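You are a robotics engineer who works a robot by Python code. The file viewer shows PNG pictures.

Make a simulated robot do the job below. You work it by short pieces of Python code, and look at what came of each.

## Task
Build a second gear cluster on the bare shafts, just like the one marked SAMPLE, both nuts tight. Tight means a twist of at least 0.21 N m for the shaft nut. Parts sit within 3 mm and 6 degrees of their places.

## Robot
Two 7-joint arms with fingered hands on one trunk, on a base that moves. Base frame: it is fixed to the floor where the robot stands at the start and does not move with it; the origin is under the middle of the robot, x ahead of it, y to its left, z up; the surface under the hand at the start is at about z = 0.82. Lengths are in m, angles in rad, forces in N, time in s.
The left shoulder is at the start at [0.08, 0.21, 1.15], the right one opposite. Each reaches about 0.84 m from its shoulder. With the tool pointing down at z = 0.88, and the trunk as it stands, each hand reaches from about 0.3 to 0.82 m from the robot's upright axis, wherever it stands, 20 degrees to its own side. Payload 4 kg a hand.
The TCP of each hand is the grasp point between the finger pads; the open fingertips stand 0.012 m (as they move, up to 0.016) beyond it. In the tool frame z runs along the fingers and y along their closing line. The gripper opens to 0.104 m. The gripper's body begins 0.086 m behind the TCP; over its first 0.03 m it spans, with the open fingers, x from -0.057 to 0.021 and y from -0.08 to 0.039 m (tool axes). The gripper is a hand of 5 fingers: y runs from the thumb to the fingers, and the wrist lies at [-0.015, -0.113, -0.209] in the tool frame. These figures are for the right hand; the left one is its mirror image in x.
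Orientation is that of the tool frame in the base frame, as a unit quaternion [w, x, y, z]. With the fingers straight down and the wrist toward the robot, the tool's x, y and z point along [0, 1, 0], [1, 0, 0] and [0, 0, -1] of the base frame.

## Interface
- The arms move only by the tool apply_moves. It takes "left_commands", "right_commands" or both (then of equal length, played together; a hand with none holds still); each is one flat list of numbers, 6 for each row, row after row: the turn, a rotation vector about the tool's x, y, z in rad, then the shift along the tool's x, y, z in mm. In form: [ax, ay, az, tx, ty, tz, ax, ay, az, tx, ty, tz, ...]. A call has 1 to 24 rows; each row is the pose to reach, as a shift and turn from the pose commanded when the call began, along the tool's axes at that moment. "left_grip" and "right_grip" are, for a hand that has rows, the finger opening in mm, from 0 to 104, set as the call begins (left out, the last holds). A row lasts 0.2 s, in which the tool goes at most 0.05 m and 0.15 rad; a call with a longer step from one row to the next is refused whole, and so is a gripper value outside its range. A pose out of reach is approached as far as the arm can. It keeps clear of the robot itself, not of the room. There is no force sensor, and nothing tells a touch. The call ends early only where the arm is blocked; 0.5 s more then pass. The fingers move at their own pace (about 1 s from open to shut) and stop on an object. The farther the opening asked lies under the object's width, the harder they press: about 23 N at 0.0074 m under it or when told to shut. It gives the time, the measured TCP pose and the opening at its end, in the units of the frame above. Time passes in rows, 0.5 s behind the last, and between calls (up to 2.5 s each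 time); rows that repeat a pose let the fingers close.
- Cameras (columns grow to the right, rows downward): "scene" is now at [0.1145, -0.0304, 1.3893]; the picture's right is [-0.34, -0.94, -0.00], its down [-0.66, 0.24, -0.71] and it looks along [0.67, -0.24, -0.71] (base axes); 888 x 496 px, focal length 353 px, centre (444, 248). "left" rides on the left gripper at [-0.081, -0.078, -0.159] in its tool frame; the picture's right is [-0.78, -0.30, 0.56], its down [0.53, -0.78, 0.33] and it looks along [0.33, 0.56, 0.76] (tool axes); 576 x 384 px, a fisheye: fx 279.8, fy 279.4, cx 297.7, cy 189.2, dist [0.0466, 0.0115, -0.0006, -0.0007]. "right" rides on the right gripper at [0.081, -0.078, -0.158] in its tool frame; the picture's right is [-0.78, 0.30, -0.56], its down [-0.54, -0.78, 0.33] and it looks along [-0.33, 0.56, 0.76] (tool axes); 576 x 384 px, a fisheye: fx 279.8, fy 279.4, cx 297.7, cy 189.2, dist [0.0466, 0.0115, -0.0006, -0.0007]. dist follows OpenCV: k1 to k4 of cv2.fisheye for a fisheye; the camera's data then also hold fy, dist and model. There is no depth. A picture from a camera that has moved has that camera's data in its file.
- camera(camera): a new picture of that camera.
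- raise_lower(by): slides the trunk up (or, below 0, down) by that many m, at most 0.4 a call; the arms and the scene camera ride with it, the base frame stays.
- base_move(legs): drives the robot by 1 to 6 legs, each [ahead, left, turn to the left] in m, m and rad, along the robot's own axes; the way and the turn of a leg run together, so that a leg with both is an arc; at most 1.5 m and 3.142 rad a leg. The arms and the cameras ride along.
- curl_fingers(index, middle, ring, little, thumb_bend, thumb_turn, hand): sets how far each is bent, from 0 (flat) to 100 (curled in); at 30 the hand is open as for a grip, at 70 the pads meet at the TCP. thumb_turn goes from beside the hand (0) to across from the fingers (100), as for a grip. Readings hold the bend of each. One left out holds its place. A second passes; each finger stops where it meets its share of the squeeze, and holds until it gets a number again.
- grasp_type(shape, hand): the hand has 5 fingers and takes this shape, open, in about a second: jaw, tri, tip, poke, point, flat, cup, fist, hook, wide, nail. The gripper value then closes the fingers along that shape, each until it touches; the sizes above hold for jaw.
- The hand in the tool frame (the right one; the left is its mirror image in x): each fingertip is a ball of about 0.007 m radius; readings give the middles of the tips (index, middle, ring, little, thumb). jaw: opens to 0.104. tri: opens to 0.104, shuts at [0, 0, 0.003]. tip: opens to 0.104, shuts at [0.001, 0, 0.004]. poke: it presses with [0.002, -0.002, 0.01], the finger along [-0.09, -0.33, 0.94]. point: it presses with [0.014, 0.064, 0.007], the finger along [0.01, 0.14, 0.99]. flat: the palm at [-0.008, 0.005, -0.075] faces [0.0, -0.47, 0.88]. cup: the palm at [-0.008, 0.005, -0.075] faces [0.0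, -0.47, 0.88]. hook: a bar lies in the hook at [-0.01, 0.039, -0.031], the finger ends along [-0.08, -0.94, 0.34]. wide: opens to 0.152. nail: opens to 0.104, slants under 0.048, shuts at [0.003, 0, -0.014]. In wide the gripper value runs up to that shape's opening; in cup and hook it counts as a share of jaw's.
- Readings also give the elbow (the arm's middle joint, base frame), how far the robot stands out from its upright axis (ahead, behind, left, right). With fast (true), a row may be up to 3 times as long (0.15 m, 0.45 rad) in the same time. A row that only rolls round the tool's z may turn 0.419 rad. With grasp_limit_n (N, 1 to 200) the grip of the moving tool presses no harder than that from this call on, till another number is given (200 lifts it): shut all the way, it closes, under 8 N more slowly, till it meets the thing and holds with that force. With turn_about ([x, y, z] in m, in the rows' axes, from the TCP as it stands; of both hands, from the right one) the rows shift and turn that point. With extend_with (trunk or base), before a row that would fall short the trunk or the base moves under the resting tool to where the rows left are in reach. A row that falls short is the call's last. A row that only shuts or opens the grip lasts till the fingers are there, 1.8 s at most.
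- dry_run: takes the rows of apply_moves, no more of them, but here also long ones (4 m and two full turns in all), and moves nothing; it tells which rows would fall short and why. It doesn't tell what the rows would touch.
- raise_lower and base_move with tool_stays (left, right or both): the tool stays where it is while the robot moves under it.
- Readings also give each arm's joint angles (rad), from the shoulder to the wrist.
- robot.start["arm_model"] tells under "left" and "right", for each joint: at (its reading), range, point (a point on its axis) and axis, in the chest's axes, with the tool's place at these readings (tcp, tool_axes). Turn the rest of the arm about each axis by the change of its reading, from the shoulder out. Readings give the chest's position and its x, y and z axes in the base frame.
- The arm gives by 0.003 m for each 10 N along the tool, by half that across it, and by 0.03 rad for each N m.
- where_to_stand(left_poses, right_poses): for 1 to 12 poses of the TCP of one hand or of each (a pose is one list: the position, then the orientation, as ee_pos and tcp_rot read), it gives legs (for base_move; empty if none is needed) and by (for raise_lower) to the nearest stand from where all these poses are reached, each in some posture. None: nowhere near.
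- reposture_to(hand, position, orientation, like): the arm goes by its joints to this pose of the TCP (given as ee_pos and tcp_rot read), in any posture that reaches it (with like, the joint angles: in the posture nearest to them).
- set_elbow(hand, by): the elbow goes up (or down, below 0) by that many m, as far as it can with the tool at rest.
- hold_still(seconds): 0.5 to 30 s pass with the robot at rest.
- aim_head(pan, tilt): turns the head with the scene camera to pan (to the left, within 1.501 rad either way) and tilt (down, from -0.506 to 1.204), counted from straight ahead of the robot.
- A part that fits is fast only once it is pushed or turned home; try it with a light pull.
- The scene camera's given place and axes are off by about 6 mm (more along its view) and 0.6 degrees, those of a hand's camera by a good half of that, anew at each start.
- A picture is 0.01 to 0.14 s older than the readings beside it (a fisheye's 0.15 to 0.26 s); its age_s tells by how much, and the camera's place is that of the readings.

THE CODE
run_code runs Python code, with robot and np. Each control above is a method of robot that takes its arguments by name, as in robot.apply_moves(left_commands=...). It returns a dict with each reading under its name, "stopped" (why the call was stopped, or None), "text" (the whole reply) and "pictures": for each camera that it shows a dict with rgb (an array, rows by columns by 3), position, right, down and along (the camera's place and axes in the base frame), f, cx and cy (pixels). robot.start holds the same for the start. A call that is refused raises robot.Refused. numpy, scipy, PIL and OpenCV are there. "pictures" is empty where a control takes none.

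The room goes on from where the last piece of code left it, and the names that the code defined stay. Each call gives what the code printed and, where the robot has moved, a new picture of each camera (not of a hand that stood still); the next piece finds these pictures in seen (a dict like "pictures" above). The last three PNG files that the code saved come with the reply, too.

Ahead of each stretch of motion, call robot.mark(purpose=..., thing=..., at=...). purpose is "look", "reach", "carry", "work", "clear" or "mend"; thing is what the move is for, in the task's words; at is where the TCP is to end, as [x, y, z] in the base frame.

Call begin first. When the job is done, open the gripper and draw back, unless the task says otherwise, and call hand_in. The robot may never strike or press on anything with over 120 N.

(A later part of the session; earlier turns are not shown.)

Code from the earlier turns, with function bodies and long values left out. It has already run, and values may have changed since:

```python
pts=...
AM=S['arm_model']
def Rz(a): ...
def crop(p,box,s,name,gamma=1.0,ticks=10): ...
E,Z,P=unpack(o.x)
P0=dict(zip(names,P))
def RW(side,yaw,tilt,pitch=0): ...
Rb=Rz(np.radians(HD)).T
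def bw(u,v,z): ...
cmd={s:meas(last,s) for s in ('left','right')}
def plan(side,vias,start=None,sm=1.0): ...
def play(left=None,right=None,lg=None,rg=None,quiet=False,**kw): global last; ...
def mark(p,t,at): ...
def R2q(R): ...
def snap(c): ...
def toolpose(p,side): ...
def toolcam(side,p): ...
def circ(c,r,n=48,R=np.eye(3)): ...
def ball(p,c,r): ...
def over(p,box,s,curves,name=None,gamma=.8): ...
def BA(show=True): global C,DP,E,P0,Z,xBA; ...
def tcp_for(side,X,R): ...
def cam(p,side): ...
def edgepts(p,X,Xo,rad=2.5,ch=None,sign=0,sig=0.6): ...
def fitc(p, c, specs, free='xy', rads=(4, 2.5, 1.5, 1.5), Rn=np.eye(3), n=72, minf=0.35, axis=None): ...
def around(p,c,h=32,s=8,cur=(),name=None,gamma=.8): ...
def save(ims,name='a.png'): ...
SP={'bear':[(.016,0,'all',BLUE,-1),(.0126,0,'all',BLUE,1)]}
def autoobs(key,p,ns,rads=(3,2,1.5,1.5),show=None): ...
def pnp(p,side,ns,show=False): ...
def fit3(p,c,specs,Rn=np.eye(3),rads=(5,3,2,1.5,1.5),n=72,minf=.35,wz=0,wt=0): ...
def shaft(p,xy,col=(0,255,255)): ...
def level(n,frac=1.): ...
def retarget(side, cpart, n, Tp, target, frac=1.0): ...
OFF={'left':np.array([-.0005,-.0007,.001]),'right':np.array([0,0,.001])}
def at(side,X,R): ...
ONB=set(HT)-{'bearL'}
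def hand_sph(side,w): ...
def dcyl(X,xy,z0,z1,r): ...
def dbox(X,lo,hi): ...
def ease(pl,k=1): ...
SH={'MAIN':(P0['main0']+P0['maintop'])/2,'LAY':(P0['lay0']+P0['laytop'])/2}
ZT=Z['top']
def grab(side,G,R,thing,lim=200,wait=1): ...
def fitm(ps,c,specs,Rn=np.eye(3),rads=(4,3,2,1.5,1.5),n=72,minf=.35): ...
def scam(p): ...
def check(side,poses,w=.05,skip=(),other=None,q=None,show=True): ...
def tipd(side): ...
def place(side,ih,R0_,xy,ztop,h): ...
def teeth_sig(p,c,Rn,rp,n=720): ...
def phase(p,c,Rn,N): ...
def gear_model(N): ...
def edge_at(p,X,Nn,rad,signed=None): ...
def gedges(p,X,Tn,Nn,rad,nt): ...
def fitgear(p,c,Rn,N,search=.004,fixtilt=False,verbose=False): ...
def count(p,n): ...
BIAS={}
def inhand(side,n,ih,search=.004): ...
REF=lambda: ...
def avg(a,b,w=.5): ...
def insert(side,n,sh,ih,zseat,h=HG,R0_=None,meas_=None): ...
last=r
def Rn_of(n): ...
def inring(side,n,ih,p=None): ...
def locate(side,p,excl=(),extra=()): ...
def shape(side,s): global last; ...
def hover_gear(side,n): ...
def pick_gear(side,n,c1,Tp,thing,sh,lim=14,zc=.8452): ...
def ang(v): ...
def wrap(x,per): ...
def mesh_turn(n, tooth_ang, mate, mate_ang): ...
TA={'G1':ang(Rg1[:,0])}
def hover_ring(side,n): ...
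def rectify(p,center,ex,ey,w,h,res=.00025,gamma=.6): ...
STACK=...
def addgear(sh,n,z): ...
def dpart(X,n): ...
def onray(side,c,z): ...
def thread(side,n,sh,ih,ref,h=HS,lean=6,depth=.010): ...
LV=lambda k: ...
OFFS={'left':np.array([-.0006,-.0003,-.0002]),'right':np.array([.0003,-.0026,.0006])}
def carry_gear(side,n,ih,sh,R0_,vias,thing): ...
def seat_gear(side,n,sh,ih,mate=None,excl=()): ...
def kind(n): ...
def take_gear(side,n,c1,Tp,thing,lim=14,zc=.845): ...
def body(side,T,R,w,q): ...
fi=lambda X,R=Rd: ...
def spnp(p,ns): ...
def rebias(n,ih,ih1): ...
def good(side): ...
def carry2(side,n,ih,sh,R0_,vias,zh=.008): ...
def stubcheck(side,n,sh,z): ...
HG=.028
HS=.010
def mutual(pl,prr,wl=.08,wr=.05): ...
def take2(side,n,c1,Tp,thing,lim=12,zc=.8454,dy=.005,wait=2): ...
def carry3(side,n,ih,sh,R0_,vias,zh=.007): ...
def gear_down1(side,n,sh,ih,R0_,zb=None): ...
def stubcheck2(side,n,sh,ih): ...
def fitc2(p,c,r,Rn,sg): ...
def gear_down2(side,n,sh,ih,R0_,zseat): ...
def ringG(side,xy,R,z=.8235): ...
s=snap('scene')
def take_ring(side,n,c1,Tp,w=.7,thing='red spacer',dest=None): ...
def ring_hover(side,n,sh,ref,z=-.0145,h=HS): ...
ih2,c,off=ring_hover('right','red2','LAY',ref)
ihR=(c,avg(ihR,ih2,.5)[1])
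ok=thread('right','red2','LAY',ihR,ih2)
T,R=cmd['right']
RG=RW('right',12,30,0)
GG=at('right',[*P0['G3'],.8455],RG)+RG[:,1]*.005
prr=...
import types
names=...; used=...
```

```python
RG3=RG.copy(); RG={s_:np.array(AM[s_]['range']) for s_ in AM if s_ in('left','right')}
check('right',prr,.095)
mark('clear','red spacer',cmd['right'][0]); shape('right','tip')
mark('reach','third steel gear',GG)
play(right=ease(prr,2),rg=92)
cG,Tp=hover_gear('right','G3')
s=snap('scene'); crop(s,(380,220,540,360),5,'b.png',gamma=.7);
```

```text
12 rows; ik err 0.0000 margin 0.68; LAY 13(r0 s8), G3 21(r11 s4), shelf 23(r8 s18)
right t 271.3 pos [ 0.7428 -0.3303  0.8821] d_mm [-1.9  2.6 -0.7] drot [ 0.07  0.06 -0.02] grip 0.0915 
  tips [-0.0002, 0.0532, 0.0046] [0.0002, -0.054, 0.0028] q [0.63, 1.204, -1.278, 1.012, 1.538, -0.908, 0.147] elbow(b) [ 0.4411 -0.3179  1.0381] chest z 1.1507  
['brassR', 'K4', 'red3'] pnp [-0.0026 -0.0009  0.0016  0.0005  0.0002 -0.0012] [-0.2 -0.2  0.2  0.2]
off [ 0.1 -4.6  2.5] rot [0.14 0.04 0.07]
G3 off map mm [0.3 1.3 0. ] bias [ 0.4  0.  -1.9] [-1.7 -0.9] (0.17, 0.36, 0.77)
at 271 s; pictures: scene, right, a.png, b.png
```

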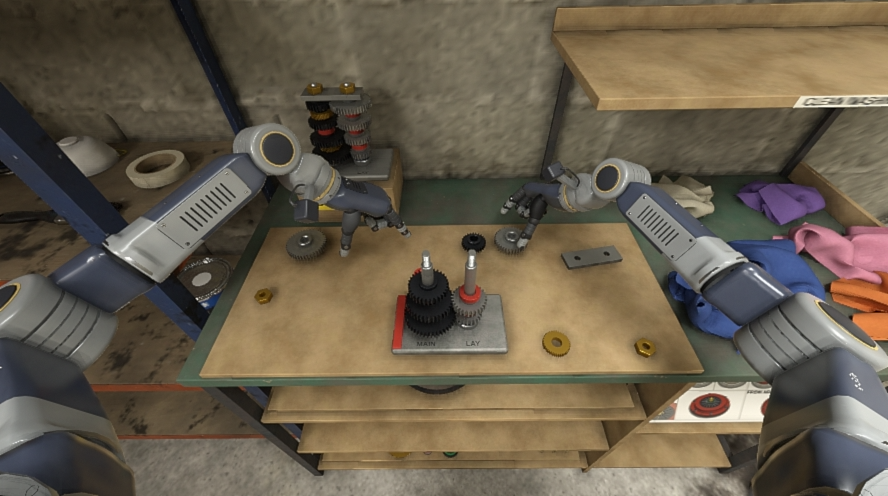

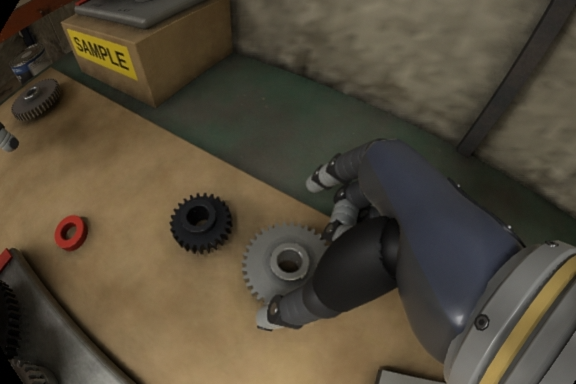

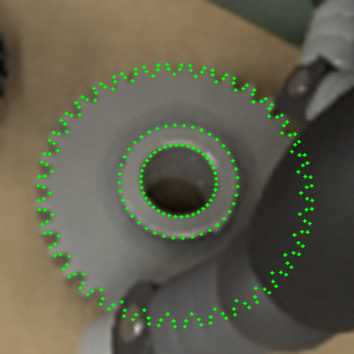

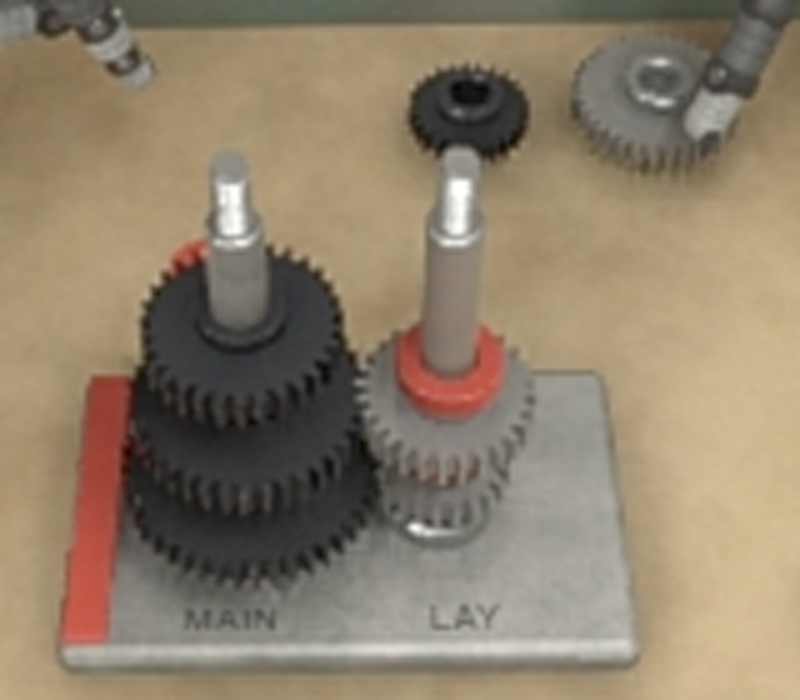

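```python
Tp2=Tp+[0,0,.0013]; b=BIAS['G3']; BIAS['G3']=(b[0]+cmd['right'][1].T@[0,0,.0013],b[1])
ih0,ih1=take2('right','G3',cG,Tp2,'third steel gear',lim=13,dy=.005)
```

```text
right t 272.4 pos [ 0.7416 -0.3331  0.8477] d_mm [-2.1  0.6 -1.2] drot [-0.03  0.12  0.08] grip 0.0915 
  tips [-0.0002, 0.0532, 0.0046] [0.0002, -0.054, 0.0028] q [0.623, 1.152, -1.299, 0.972, 1.548, -0.859, 0.084] elbow(b) [ 0.4389 -0.3171  1.0236] chest z 1.1502  
right t 274.7 pos [ 0.7419 -0.3336  0.8474] d_mm [-1.8  0.1 -1.5] drot [-0.01  0.14 -0.  ] grip 0.0634 
  tips [0.0008, 0.0323, 0.0039] [0.0006, -0.0454, 0.0027] q [0.623, 1.152, -1.299, 0.969, 1.548, -0.859, 0.082] elbow(b) [ 0.4406 -0.3155  1.0211] chest z 1.1502  
tip distance 0.07770952322592128
good True want 0.07700000000000001
in hand shift mm [ 0.6 -0.1  0.1] tilt change deg [0.7 0.6 0.4] (0.17, 0.36, 0.75)
at 275 s; pictures: scene, right, a.png
```

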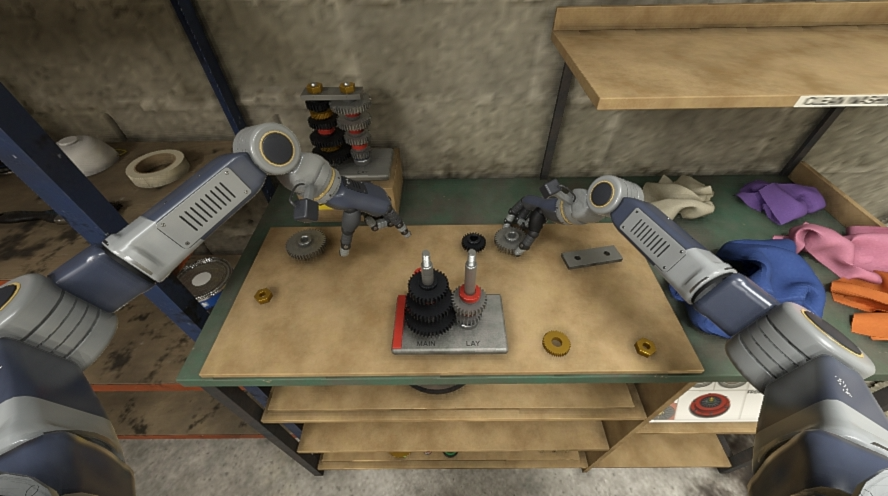

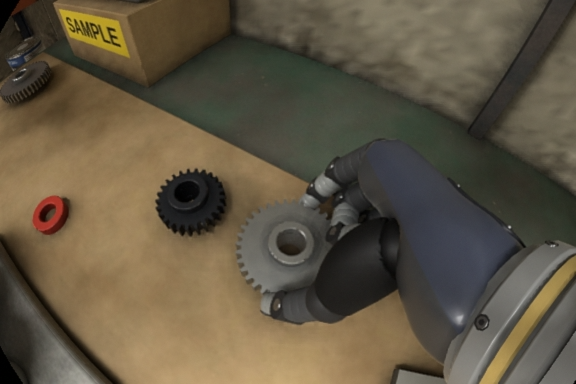

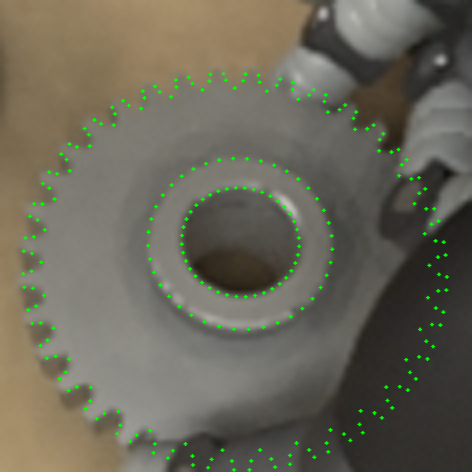

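```python
ih=rebias('G3',ih0,ih1); ih=(avg(ih0,ih1,.8)[0],ih[1]); ONB.discard('G3')
mark('carry','third steel gear',[*SH['LAY'],.95])
G=cmd['right'][0]
play(right=ease(plan('right',[(G+[0,0,.008],None,.008),(G+[0,0,.032],None,.014)])))
ih2,Rn,im,p=inhand('right','G3',ih); save([im]); print(good('right'),tipd('right'))
for yaw in (0,12,25,35):
    H,R=place('right',ih2,RW('right',yaw,30,0),SH['LAY'],LV(3)+HG,HG); print(yaw,end=' '); check('right',[(H+[0,0,.1],R),(H+[0,0,.05],R),(H,R)],.09)
# tooth angle of K3 as seen by the left hand camera now
pL=snap('left'); prL,_=pnp(pL,'left',['red3','K4'],True)
cK3,RnK,q,cur=fitgear(prL,[*SH['MAIN'],LV(3)+HG],np.eye(3),31,search=.003,fixtilt=True); print(cK3,q,wrap(ang(RnK[:,0])-TA['K3'],2*np.pi/31)*31/2/np.pi)
around(prL,cK3,60,5,cur,'b.png',gamma=.5);
```

```text
right t 276.0 pos [ 0.7413 -0.3315  0.8787] d_mm [-2.4  2.2 -2.2] drot [-0.11  0.05  0.06] grip 0.0637 
  tips [-0.0005, 0.0325, 0.0038] [0.0011, -0.0448, 0.0034] q [0.635, 1.199, -1.279, 1.019, 1.534, -0.906, 0.147] elbow(b) [ 0.4402 -0.3201  1.0352] chest z 1.1502  
in hand shift mm [-0.5 -0.1  1.2] tilt change deg [ 0.5 -0.1  0.3] (0.16, 0.35, 0.67)
True 0.07731759178867383
0 3 rows; ik err 0.0000 margin 0.49; LAY 17(r1 s8), LAYstack 24(r2 s4)
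12 3 rows; ik err 0.0000 margin 0.58; LAY 17(r1 s8), LAYstack 24(r2 s4)
25 3 rows; ik err 0.0000 margin 0.71; LAY 17(r1 s8), LAYstack 24(r2 s4)
35 3 rows; ik err 0.0000 margin 0.74; LAY 17(r1 s8), MAINstack 18(r2 s0), LAYstack 24(r2 s4)
pnp [ 0.0002 -0.0004  0.0007 -0.0004  0.0001 -0.0007] [ 0.  -0.2 -0.   0.2]
[ 0.602  -0.0971  0.9634] (0.14, 0.48, 0.7) -0.02996197208035961
at 276 s; pictures: scene, right, a.png, b.png
```

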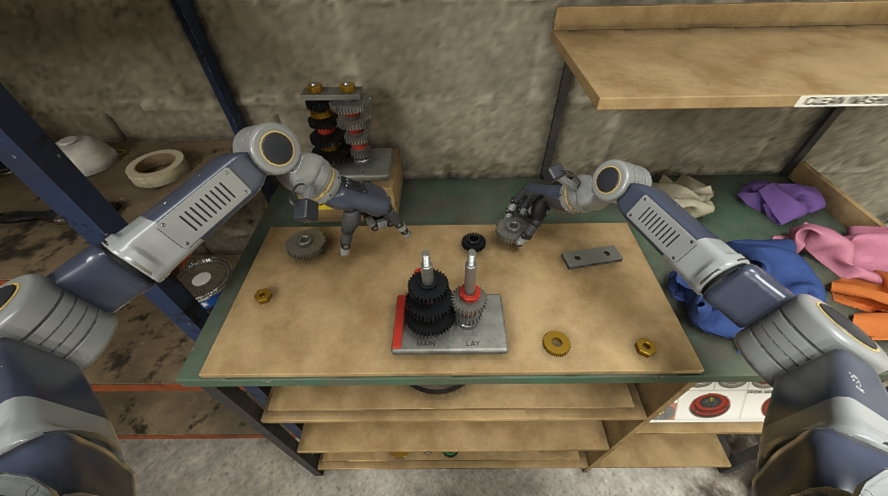

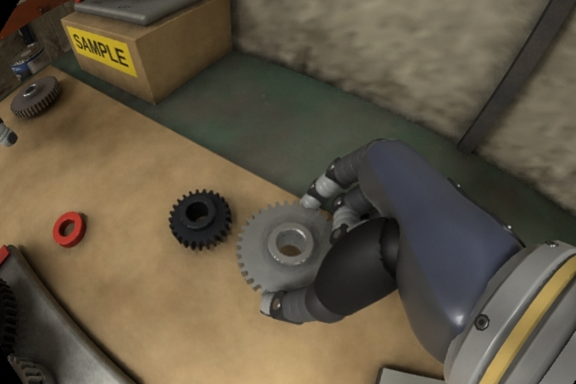

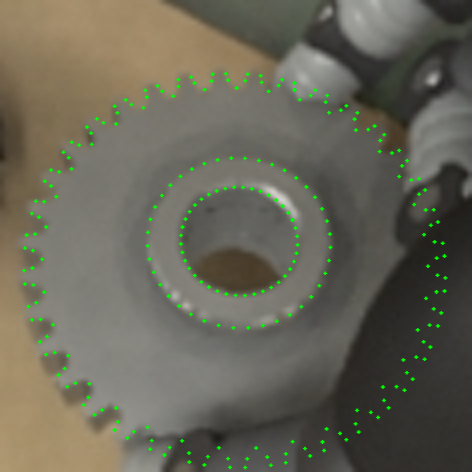

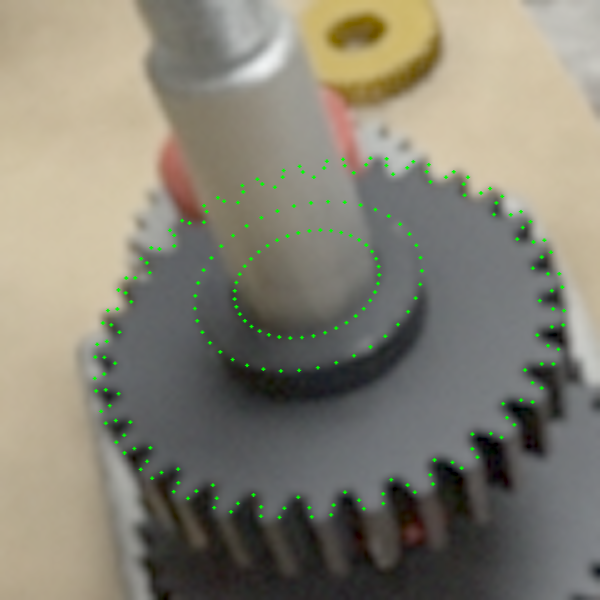

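```python
ih=avg(ih,ih2,.7); OFFS['right']=np.array([.0007,-.003,.0006])
R0_=RW('right',22,30,0); R0_=level(R0_@ih[1])@R0_
dt=mesh_turn('G3',ang(R0_@Rn[:,0]),'K3',TA['K3']); R0_=Rz(dt)@R0_; print(np.degrees(dt))
pl=carry3('right','G3',ih,'LAY',R0_,lambda G,Rg,H,R:[(np.r_[G[:2]+(H-G)[:2]*.55,1.0],Rg,.04),(H+(G-H)*[.25,.25,0]+[0,0,.018],R,.035)])
print(np.round(np.array([Rb@t for t,_ in pl]),3))
```

```text
-5.053878432951172
12 rows; ik err 0.0000 margin 0.66; LAY 24(r11 s4)
[[ 0.803 -0.067  0.89 ]
 [ 0.78  -0.056  0.915]
 [ 0.755 -0.042  0.941]
 [ 0.73  -0.029  0.968]
 [ 0.705 -0.017  0.996]
 [ 0.686 -0.007  1.024]
 [ 0.67   0.002  1.052]
 [ 0.65   0.012  1.068]
 [ 0.628  0.023  1.067]
 [ 0.612  0.032  1.063]
 [ 0.608  0.034  1.056]
 [ 0.608  0.034  1.053]
 [ 0.608  0.034  1.053]
 [ 0.608  0.034  1.053]]
at 276 s; pictures: none, as the robot has not moved
```

```python
play(right=pl)
def gear_hover(side,n,sh,ih):
    ih2,Rn,im,p=inhand(side,n,ih); other='laytop' if sh=='MAIN' else 'maintop'
    pr,(Tp,Rp)=locate(side,p,extra=[other])
    e=(Tp+Rp@(ih2[0]-ih2[1]*HG))-np.r_[SH[sh],ZT]; print('bottom off axis',e,good(side),tipd(side))
    save([im,around(pr,[*P0[other],ZT-.012],25,8,shaft(pr,P0[other])[:2])],'b.png'); return ih2,Rn,cmd[side][0]-Tp,e
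ih2,Rn,off,e=gear_hover('right','G3','LAY',ih)
```

```text
right t 278.8 pos [ 0.5834 -0.1651  1.053 ] d_mm [-2.4  2.1  0.2] drot [ 0.11  0.2  -0.12] grip 0.0618 
  tips [-0.0005, 0.0325, 0.0038] [-0.0003, -0.0442, 0.0021] q [0.822, 1.501, -1.211, 1.92, 1.463, -1.136, 0.991] elbow(b) [ 0.4165 -0.3721  1.1219] chest z 1.1504  
in hand shift mm [-0.1  0.1  0. ] tilt change deg [0.9 0.2 0.5] (0.18, 0.31, 0.71)
['maintop', 'brassR'] pnp [-0.0014 -0.0005 -0.0003  0.0002 -0.0005  0.0001] [-0. -0.]
off [ 2.8 -2.6 -0.2] rot [0.25 0.07 0.13]
bottom off axis [-0.0021 -0.0009  0.0078] True 0.0767190980134673
at 279 s; pictures: scene, right, b.png
```

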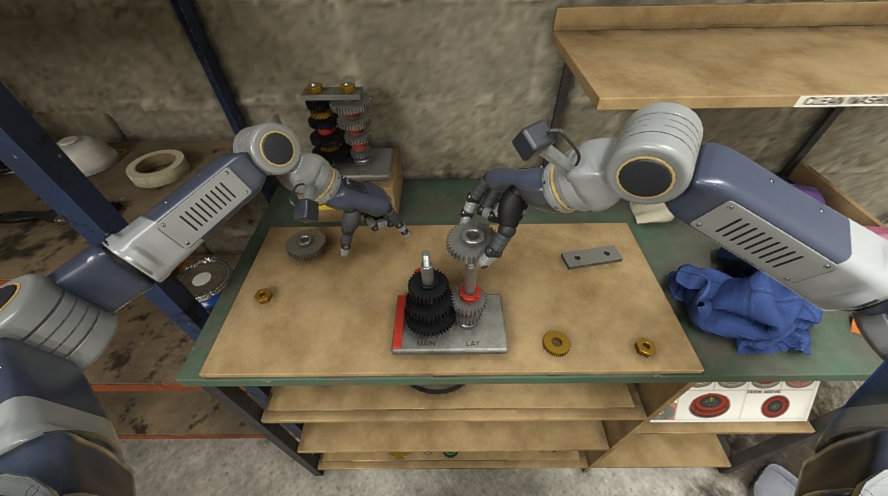

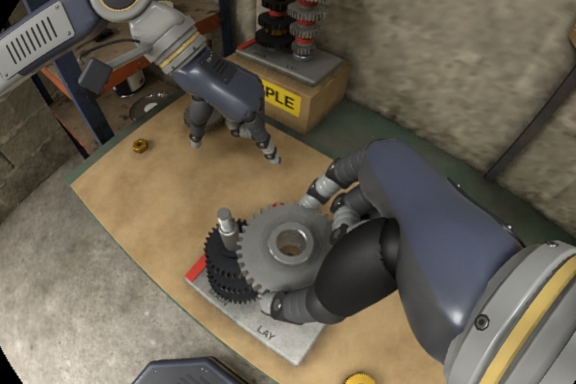

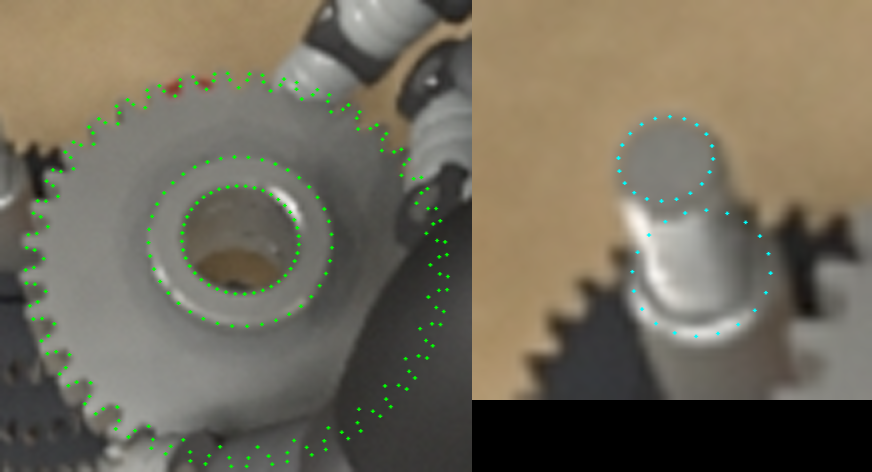

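```python
OFF['right']=np.r_[off[:2],.0002]; ih=avg(ih,ih2,.8); R0_=cmd['right'][1]; R0_=level(R0_@ih[1])@R0_
dt=mesh_turn('G3',ang(R0_@Rn[:,0]),'K3',TA['K3']); R0_=Rz(dt)@R0_; print(np.degrees(dt))
gear_down1('right','G3','LAY',ih,R0_)
d,ih2,Rn=stubcheck2('right','G3','LAY',ih)
```

```text
0.1611881793299959
right t 280.1 pos [ 0.587  -0.1655  1.021 ] d_mm [-0.8  1.  -0.4] drot [-0.2   0.02 -0.13] grip 0.0617 
  tips [-0.0005, 0.0325, 0.0038] [-0.0003, -0.0442, 0.0021] q [0.84, 1.426, -1.292, 1.936, 1.384, -1.077, 0.974] elbow(b) [ 0.4113 -0.3754  1.1022] chest z 1.1507  
in hand shift mm [-0.1  0.2  0.3] tilt change deg [0.2 0.1 0.1] (0.2, 0.31, 0.69)
gear top - stub top [2.3 0.7 3.1] stub vs expected [-1.7 -0.6 -0. ] axis [0.1 0.2] 0.26
at 280 s; pictures: scene, right, a.png
```

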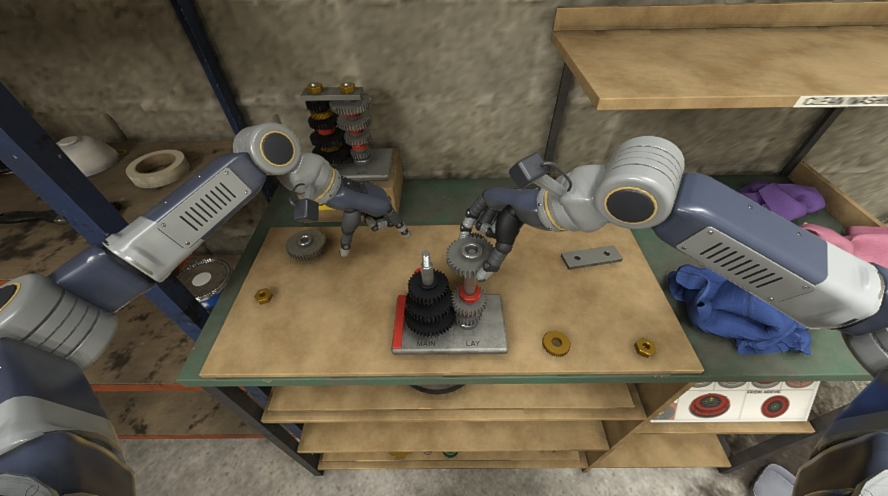

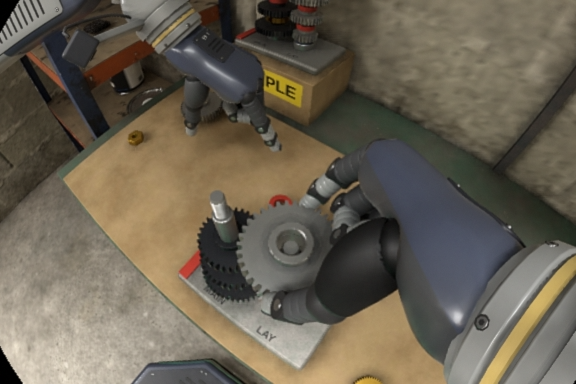

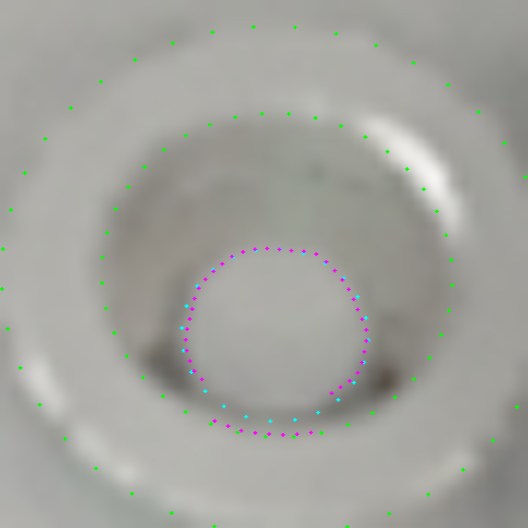

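```python
def gear_down2(side,n,sh,ih,R0_,zseat,slow=.018):
    f=lambda z:place(side,ih,R0_,SH[sh],z+HG,HG); T0=cmd[side][0]
    T1,R=f(ZT-.025); T2=f(ZT-.027-.007)[0]
    r=play(**{side:ease(plan(side,[(np.r_[T1[:2],T0[2]],R,.004),(T2,R,.005)]))})
    d=np.array(r[side+'_ee_pos'])-cmd[side][0]
    ih2,Rn,im,p=inhand(side,n,ih); save([im])
    if d[2]>.0025 or abs((ih2[0]-ih[0])@ih[1])>.003: print('NOT FREE'); return False
    Ts=f(zseat)[0]
    if Ts[2]<T2[2]-.001:
        pl=plan(side,([(Ts+[0,0,slow],R,.02)] if Ts[2]<T2[2]-slow-.005 else [])+[(Ts,R,.006)]); play(**{side:ease(pl)})
    ih3,Rn,im2,p=inhand(side,n,ih2); save([im,im2]); TA[n]=ang(cmd[side][1]@Rn[:,0])
    return True
OFF['right']=OFF['right']+[-.0017,-.0004,0]; ih=avg(ih,ih2,.5); R0_=level(R0_@ih[1])@R0_
ok=gear_down2('right','G3','LAY',ih,R0_,LV(3)+.0007); print(ok)
s=snap('scene'); crop(s,(380,220,540,360),5,'b.png',gamma=.7);
```

```text
right t 281.2 pos [ 0.5847 -0.1656  1.0119] d_mm [-1.3  1.3  0.3] drot [ 0.21  0.2  -0.09] grip 0.0617 
  tips [-0.0005, 0.0325, 0.0038] [-0.0003, -0.0442, 0.0021] q [0.852, 1.396, -1.314, 1.95, 1.36, -1.059, 0.97] elbow(b) [ 0.408  -0.3745  1.0922] chest z 1.1506  
in hand shift mm [-0.1  0.1  0.1] tilt change deg [ 0.4 -0.2  0.3] (0.18, 0.32, 0.65)
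right t 282.7 pos [ 0.5863 -0.165   0.9549] d_mm [0.3 1.9 1.1] drot [0.21 0.16 0.07] grip 0.0612 
  tips [-0.0005, 0.0325, 0.0038] [0.0002, -0.0454, 0.0035] q [0.887, 1.276, -1.459, 1.95, 1.222, -0.962, 0.937] elbow(b) [ 0.3938 -0.3745  1.0573] chest z 1.1497  
in hand shift mm [-0.3 -0.4 -0.2] tilt change deg [-0.8  0.2 -0.5] (0.14, 0.31, 0.58)
True
at 283 s; pictures: scene, right, a.png, b.png
```

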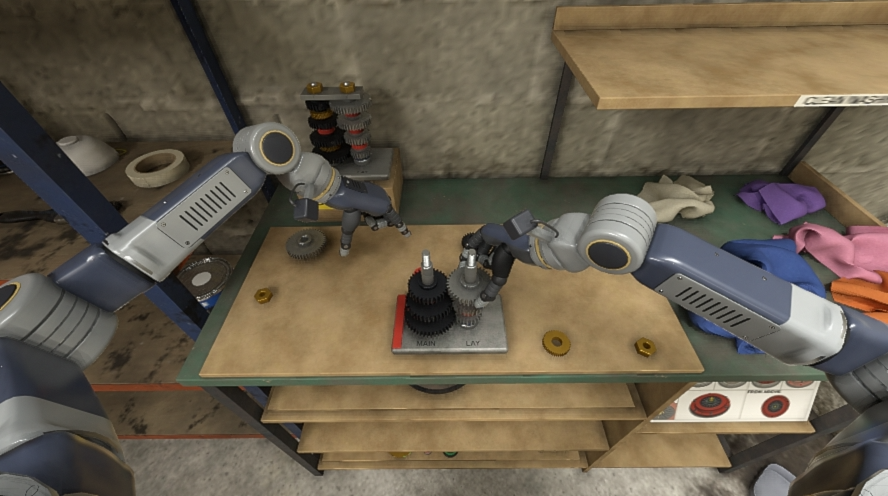

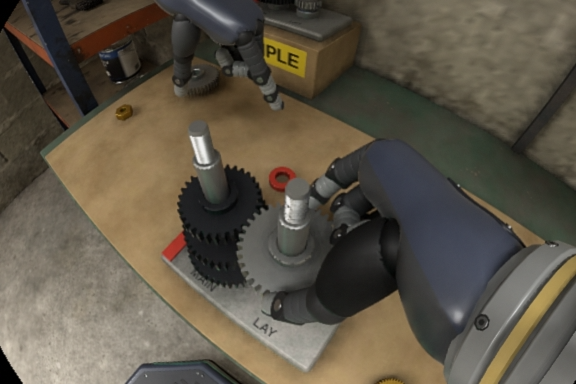

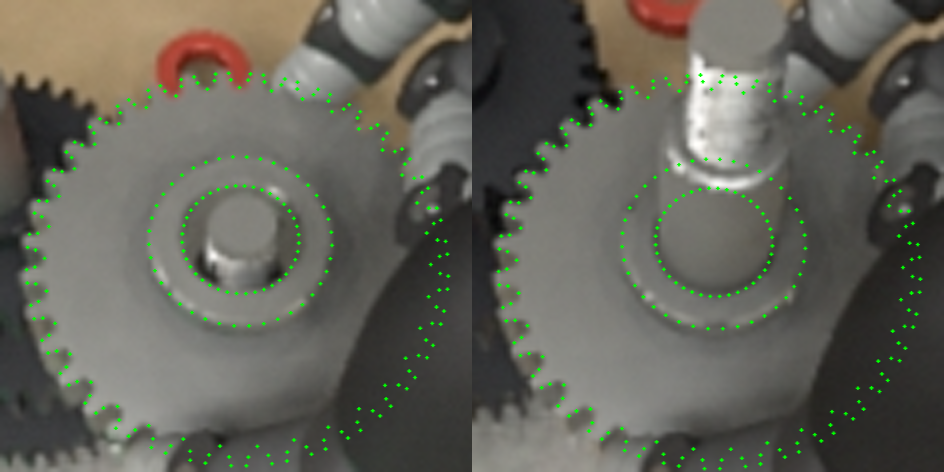

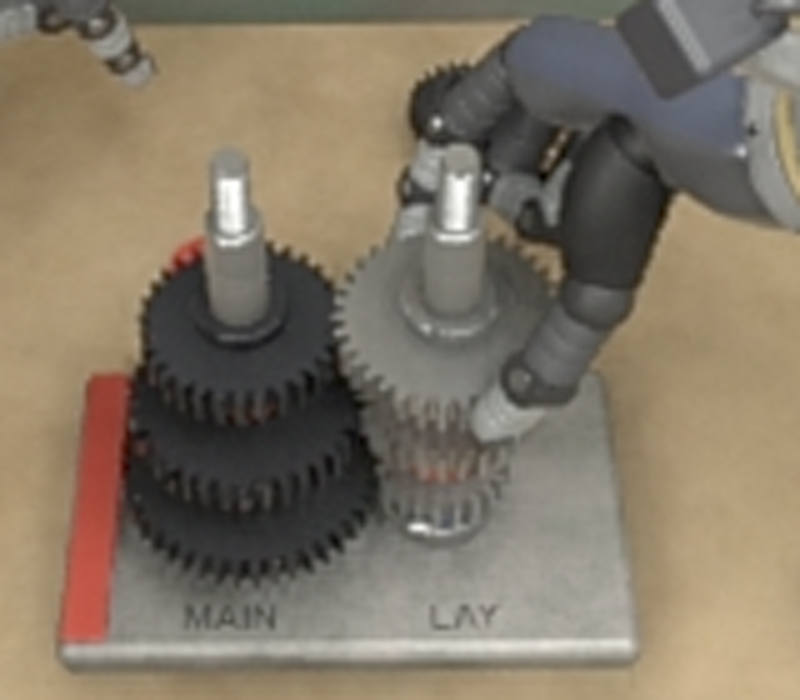

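```python
addgear('LAY','G3',LV(3))
T,R=cmd['right']; OFF['right']=np.array([.001,-.0025,.001]); OFF['left']=np.array([0,-.0008,0])
RB=RW('right',25,0,-1); GB=at('right',[*P0['brassR'],.8385],RB)+RB[:,1]*.002
away=np.cross(R[:,1],[0,0,1.]); away/=np.linalg.norm(away); print(Rb@away)
prr=[cmd['right']]*2+plan('right',[(T+away*.05+[0,0,.012],R,.026),(GB+bw(.02,.005,.085),RB,.038),(GB+[0,0,.042],RB,.026),(GB+[0,0,.03],RB,.008)],sm=1.5)
RL=RW('left',-72,0,0); GL=ringG('left',P0['red3'],RL)
pll=[cmd['left']]*5+plan('left',[(GL+bw(0,.02,.06),RL,.035),(GL+[0,0,.036],RL,.022),(GL+[0,0,.024],RL,.008)],sm=1.5)
check('right',prr,.09); check('left',pll,.046); mutual(pll,prr,.046,.09)
print(np.round(np.array([Rb@t for t,_ in prr]),3))
```

```text
[ 0.2942 -0.9558  0.    ]
13 rows; ik err 0.0000 margin 0.40; LAYstack -0(r0 s4), LAY 17(r0 s8)
12 rows; ik err 0.0000 margin 0.76; red3 4(r11 s4)
mutual min mm 113 at row 0
[[ 0.608  0.034  0.954]
 [ 0.608  0.034  0.954]
 [ 0.611  0.025  0.956]
 [ 0.618  0.004  0.961]
 [ 0.619 -0.02   0.962]
 [ 0.611 -0.043  0.954]
 [ 0.602 -0.067  0.945]
 [ 0.592 -0.09   0.936]
 [ 0.582 -0.108  0.923]
 [ 0.572 -0.115  0.902]
 [ 0.565 -0.116  0.884]
 [ 0.563 -0.117  0.875]
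 [ 0.563 -0.117  0.873]]
at 283 s; pictures: none, as the robot has not moved
```

```python
mark('reach','red spacer',GL)
play(left=ease(pll,2),right=ease(prr,1),lg=44,rg=88)
cR,Tp,im,pr=hover_ring('left','red3'); s=snap('scene'); save([im,crop(s,(380,220,520,360),4,None,gamma=.7)])
print(last['left_fingertips'])
```

```text
left t 287.1 pos [ 0.7164 -0.1179  0.8469] d_mm [-0.7  0.1 -0.6] drot [ 0.11 -0.   -0.05] grip 0.0449 
  tips [-0.0011, 0.0294, -0.0144] [-0.0011, -0.0295, -0.0146] q [0.501, 1.236, -1.419, 1.182, 1.606, -1.059, -0.712] elbow(b) [0.4651 0.4343 1.0507] chest z 1.1502  
right t 287.1 pos [ 0.492  -0.2924  0.8738] d_mm [-2.3  2.1  1.2] drot [-0.06  0.19  0.18] grip 0.0849 
  tips [0.0004, 0.0507, 0.0032] [0.0008, -0.0522, 0.0027] q [1.297, 1.318, -1.761, 2.175, 0.918, -0.983, 0.571] elbow(b) [ 0.2895 -0.4276  1.0785] chest z 1.1502  
[] Traceback (most recent call last):
  File "code72", line 14, in locate
    print(ns,end=' '); pr,(Tp,Rp)=pnp(p,side,ns,True)
                                  ~~~^^^^^^^^^^^^^^^^
  File "code33", line 10, in pnp
    d=least_squares(f,d,x_scale=1e-3,loss='cauchy',f_scale=2).x
      ~~~~~~~~~~~~~^^^^^^^^^^^^^^^^^^^^^^^^^^^^^^^^^^^^^^^^^^
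  File "code33", line 9, in <lambda>
    f=lambda d:np.r_[((proj(corr(p,E[side[0]]+d),X)-uv)/.3).ravel(),d/np.array([.0015]*3+[.002]*3)]
                       ~~~~^^^^^^^^^^^^^^^^^^^^^^^^
  File "code2", line 21, in proj
    c=(X-p['position'])@camR(p).T
       ~^~~~~~~~~~~~~~
ValueError: operands could not be broadcast together with shapes (1,0) (3,)
at 287 s; pictures: scene, right, left
```

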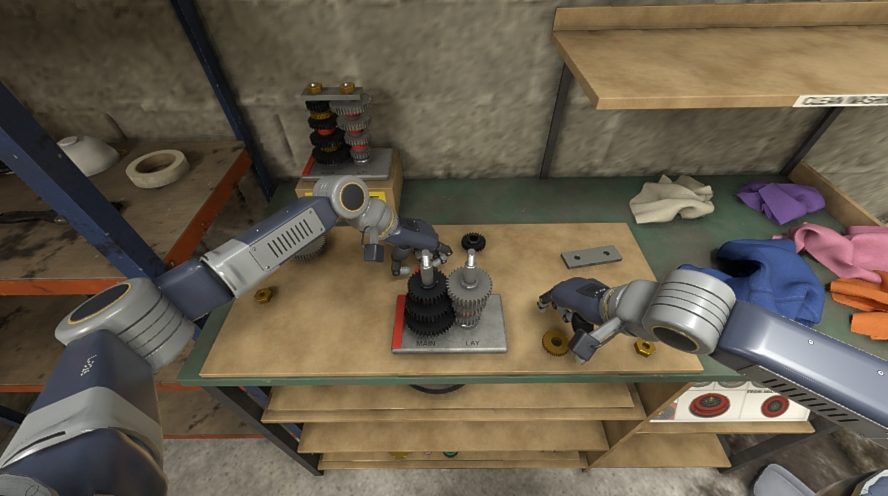

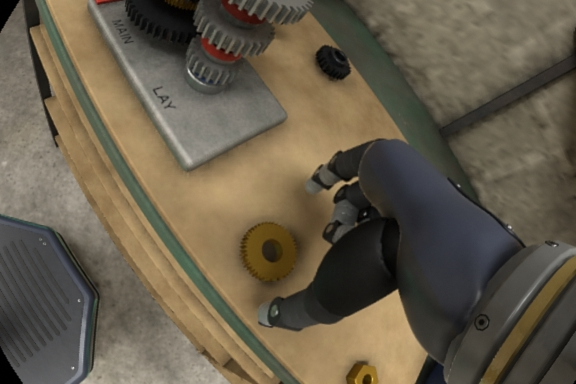

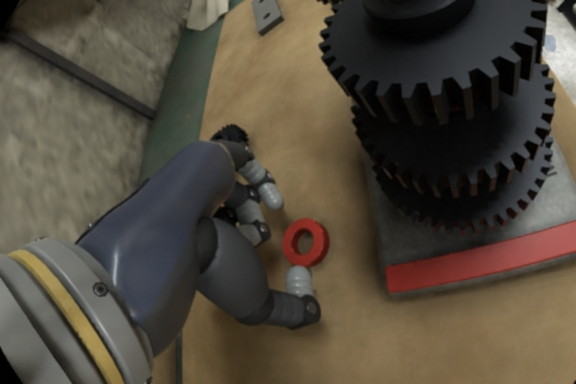

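```python
def hover_ring2(side,n):
    p=snap(side); pr=cam(p,side); Tp,Rp=toolpose(p,side); zt=Z[pts[n][0]]; c0=np.r_[P0[n],zt]
    c1,rs,e,cur=fitc(pr,c0,SP[kind(n)+'H'],'xy'); BIAS.pop(n,None)
    ih0=(Rp.T@(c1-Tp),Rp.T@[0,0,1.]); a_,_,im,_=inring(side,n,ih0,p); BIAS[n]=(a_[0]-ih0[0],a_[1]-ih0[1]); print(n,'off map mm',np.round((c1-c0)*1000,1),'off',np.round((cmd[side][0]-Tp)*1000,1))
    return c1,Tp,im,pr
cR,Tp,im,pr=hover_ring2('left','red3'); save([im]); print(last['left_fingertips'])
```

```text
in hand shift mm [-0.2 -0.1 -0.2] tilt change deg [-1.3 -0.9  0. ] 0.07
red3 off map mm [ 1.8 -1.4  0. ] off [-0.8 -1.1  1.3]
[[-0.0011, 0.0294, -0.0144], [0.0086, -0.0042, -0.047], [0.0253, -0.0067, -0.0554], [0.0349, -0.0081, -0.0627], [-0.0011, -0.0295, -0.0146]]
at 287 s; pictures: a.png
```

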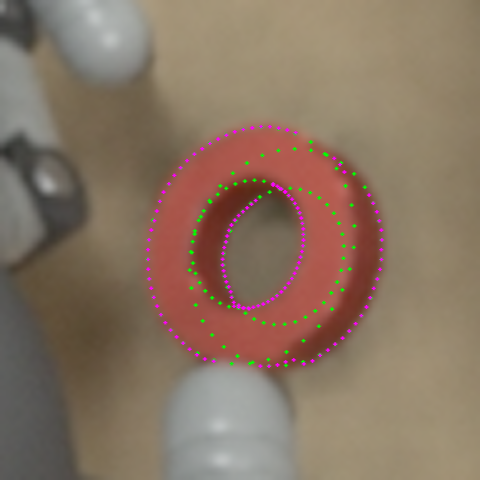

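```python
Tp2=Tp+[0,0,.0008]
ih2=take_ring('left','red3',cR,Tp2,w=.95,dest=[*SH['LAY'],.985])
```

```text
left t 288.3 pos [ 0.719  -0.1212  0.8255] d_mm [ 0.8 -1.5  1.5] drot [ 0.    0.   -0.05] grip 0.0446 
  tips [-0.0019, 0.0287, -0.014] [-0.0011, -0.0295, -0.0146] q [0.482, 1.194, -1.422, 1.134, 1.592, -1.033, -0.754] elbow(b) [0.4635 0.4283 1.0362] chest z 1.1488  
left t 289.4 pos [ 0.718  -0.1206  0.8254] d_mm [-0.2 -0.9  1.4] drot [-0.11  0.   -0.05] grip 0.0328 
  tips [-0.0022, 0.0189, -0.0133] [-0.0012, -0.0276, -0.0152] q [0.483, 1.206, -1.443, 1.138, 1.613, -1.018, -0.752] elbow(b) [0.4639 0.4285 1.0418] chest z 1.1491  
0.04654954349937279
in hand shift mm [-2.8  0.6 -0.5] tilt change deg [ 0.9 -0.1  0. ] 0.1
(array([-0.004 , -0.0014, -0.016 ]), array([ 0.016 , -0.0014, -0.9999]))
left t 290.9 pos [ 0.7182 -0.1197  0.8554] d_mm [ 0.   0.  -0.6] drot [ 0.11 -0.   -0.05] grip 0.0267 
  tips [-0.0031, 0.0184, -0.014] [-0.0017, -0.0251, -0.0148] q [0.492, 1.257, -1.412, 1.178, 1.618, -1.072, -0.703] elbow(b) [0.4676 0.4351 1.0519] chest z 1.1491  
0.04352987479880915
in hand shift mm [-1.2 -1.2  0.4] tilt change deg [-2.4  1.8  0. ] 0.11
(array([-0.0052, -0.0026, -0.0156]), array([-0.0261,  0.0298, -0.9992]))
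at 291 s; pictures: scene, left, a.png
```

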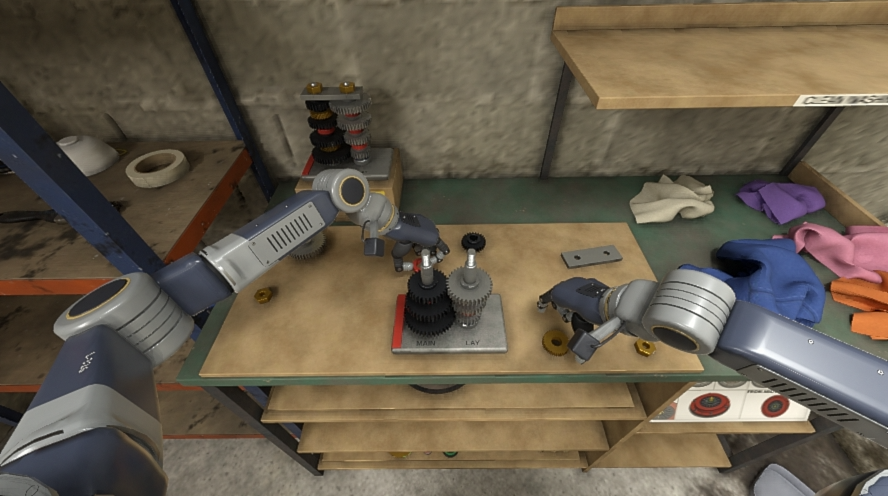

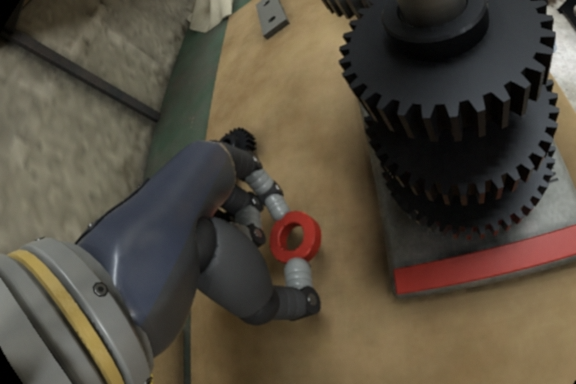

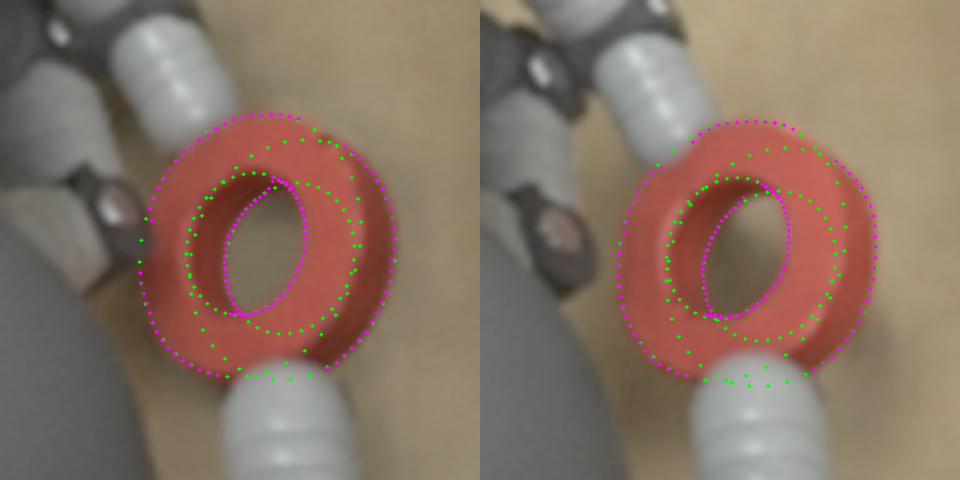

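```python
ref=ih2; ihR=(onray('left',ih2[0],-.0152),avg((ih2[0],np.array([0,0,-1.])),ih2,.6)[1])
OFF['left']=np.array([0,-.001,0])
H,Rh=place('left',ihR,RW('left',-40,0,0),SH['LAY'],ZT+HS+.007,HS); G,Rg=cmd['left']
pl=plan('left',[(G+[0,0,.06],Rg,.035),(np.r_[G[:2]+(H-G)[:2]*.3,1.01],RW('left',-55,0,0),.042),(H+(G-H)*[.3,.3,0]+[0,0,.02],Rh,.035),(H+[0,0,.012],Rh,.024),(H,Rh,.009)],sm=1.5)
check('left',pl,.03); play(left=ease(pl,2))
ih2,Rn,im,p=inring('left','red3',ref); print(ih2,tipd('left'))
pr,(Tp,Rp)=pnp(p,'left',['maintop','h1','h2'],True); print('off',cmd['left'][0]-Tp)
c=onray('left',ih2[0],-.0152); print('bottom off axis',Tp+Rp@(c-ih2[1]*HS)-np.r_[SH['LAY'],ZT])
save([im,around(pr,[*SH['LAY'],ZT],48,5,shaft(pr,SH['MAIN'])[:2]+shaft(pr,SH['LAY'])[:2],gamma=.6),around(pr,[*P0['maintop'],ZT-.012],24,10,shaft(pr,P0['maintop'])[:2])])
```

```text
11 rows; ik err 0.0000 margin 0.46; LAY 3(r10 s4), MAIN 20(r6 s4)
left t 293.6 pos [ 0.5843 -0.1614  1.0283] d_mm [ 0.1  0.9 -0.4] drot [-0.25 -0.09 -0.16] grip 0.0275 
  tips [-0.0026, 0.0177, -0.0141] [-0.0004, -0.0249, -0.0149] q [0.442, 1.719, -1.375, 1.794, 1.34, -1.201, 0.731] elbow(b) [0.4862 0.4244 1.195 ] chest z 1.1516  
in hand shift mm [ 0.9 -0.7  0.3] tilt change deg [ 0.2 -2.9 -0. ] 0.16
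(array([-0.0043, -0.0033, -0.0153]), array([-0.0219, -0.0205, -0.9995])) 0.04266427076606373
pnp [ 0.0006 -0.0003 -0.0014  0.0007  0.0006 -0.0003] [-0.   0.   0.8 -0.4 -0.3  0.2]
off [-0.0006 -0.0015  0.0002]
bottom off axis [0.0011 0.0013 0.0068]
at 294 s; pictures: scene, left, a.png
```

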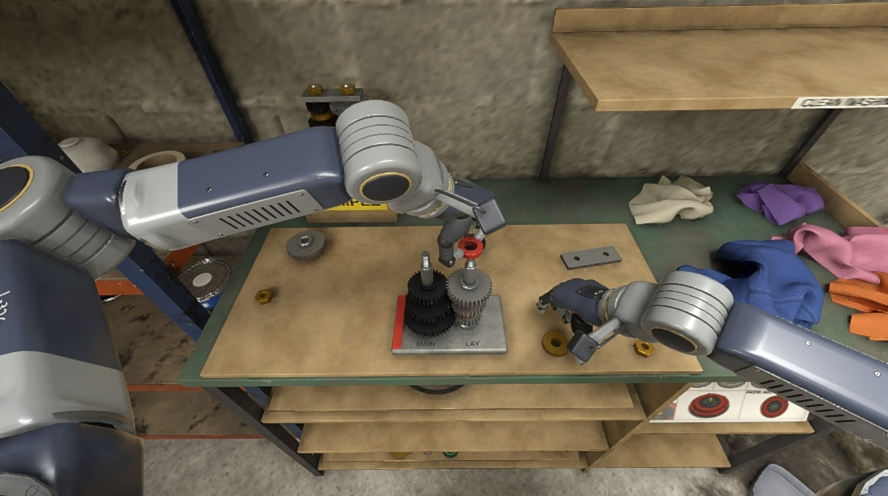

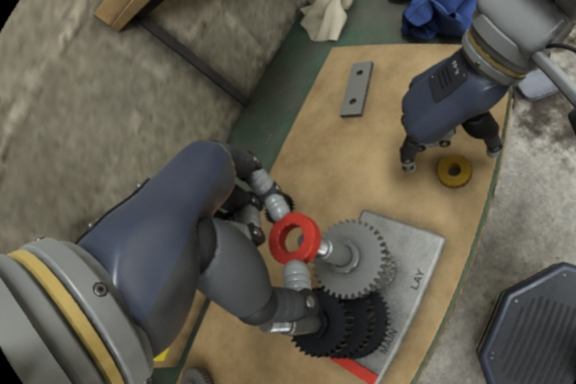

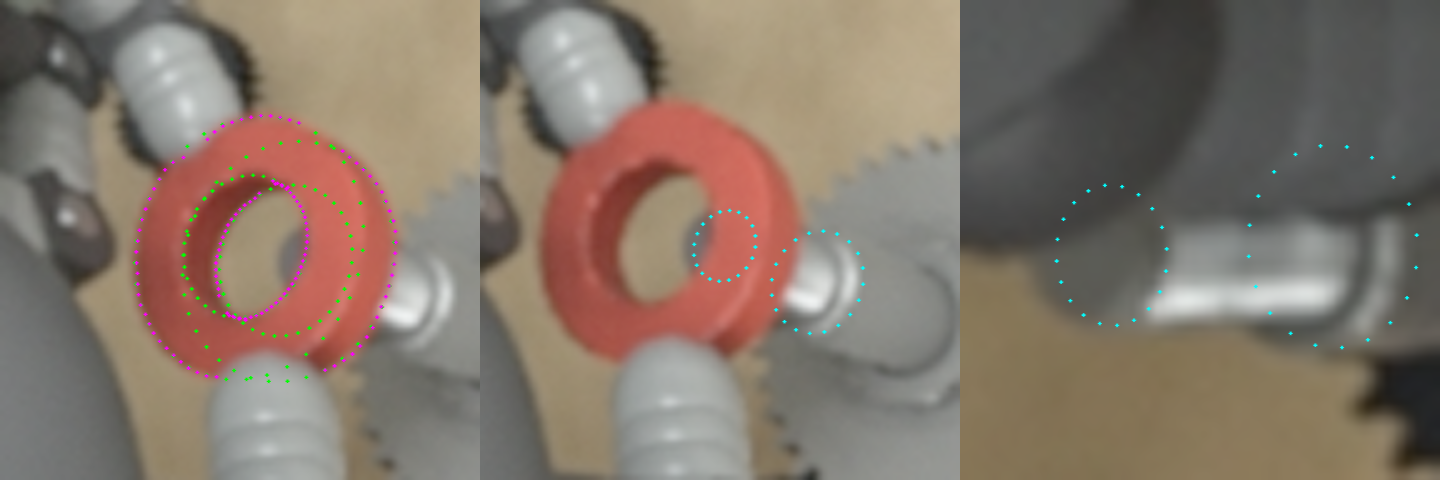

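```python
OFF['left']=np.array([-.0006,-.0015,.0002])+cmd['left'][1][:,0]*.0005
ihR=(c,avg(ihR,ih2,.6)[1]); ok=thread('left','red3','LAY',ihR,ih2,lean=3); print(ok,tipd('left'))
STACK['LAY'].append((LV(3)+HG,LV(4),.017))
for tilt in (15,30):
  for yaw in (-10,-25,-40,-55):
    R=RW('left',yaw,tilt,0); G=at('left',[*P0['K4'],.8455],R)+R[:,1]*.005
    print(tilt,yaw,end=' '); check('left',[(G,R),(G+[0,0,.04],R)],.072,skip=('K4',))
```

```text
at shoulder d [1.2 0.5 0.4] [-0.0026, 0.0177, -0.0141] [0.0097, -0.0033, -0.0569] [-0.0005, -0.0255, -0.0142]
in hand shift mm [-0.  -0.3 -0.2] tilt change deg [ 1.  2. -0.] 0.11
True 0.0432511271529425
15 -10 2 rows; ik err 0.0000 margin 0.77; 
15 -25 2 rows; ik err 0.0000 margin 0.77; 
15 -40 2 rows; ik err 0.0000 margin 0.57; 
15 -55 2 rows; ik err 0.0000 margin 0.20; 
30 -10 2 rows; ik err 0.0000 margin 0.87; 
30 -25 2 rows; ik err 0.0000 margin 0.66; 
30 -40 2 rows; ik err 0.0000 margin 0.25; 
30 -55 2 rows; ik err 0.0256 margin 0.08; sample 6(r0 s18)
at 295 s; pictures: scene, left, a.png
```

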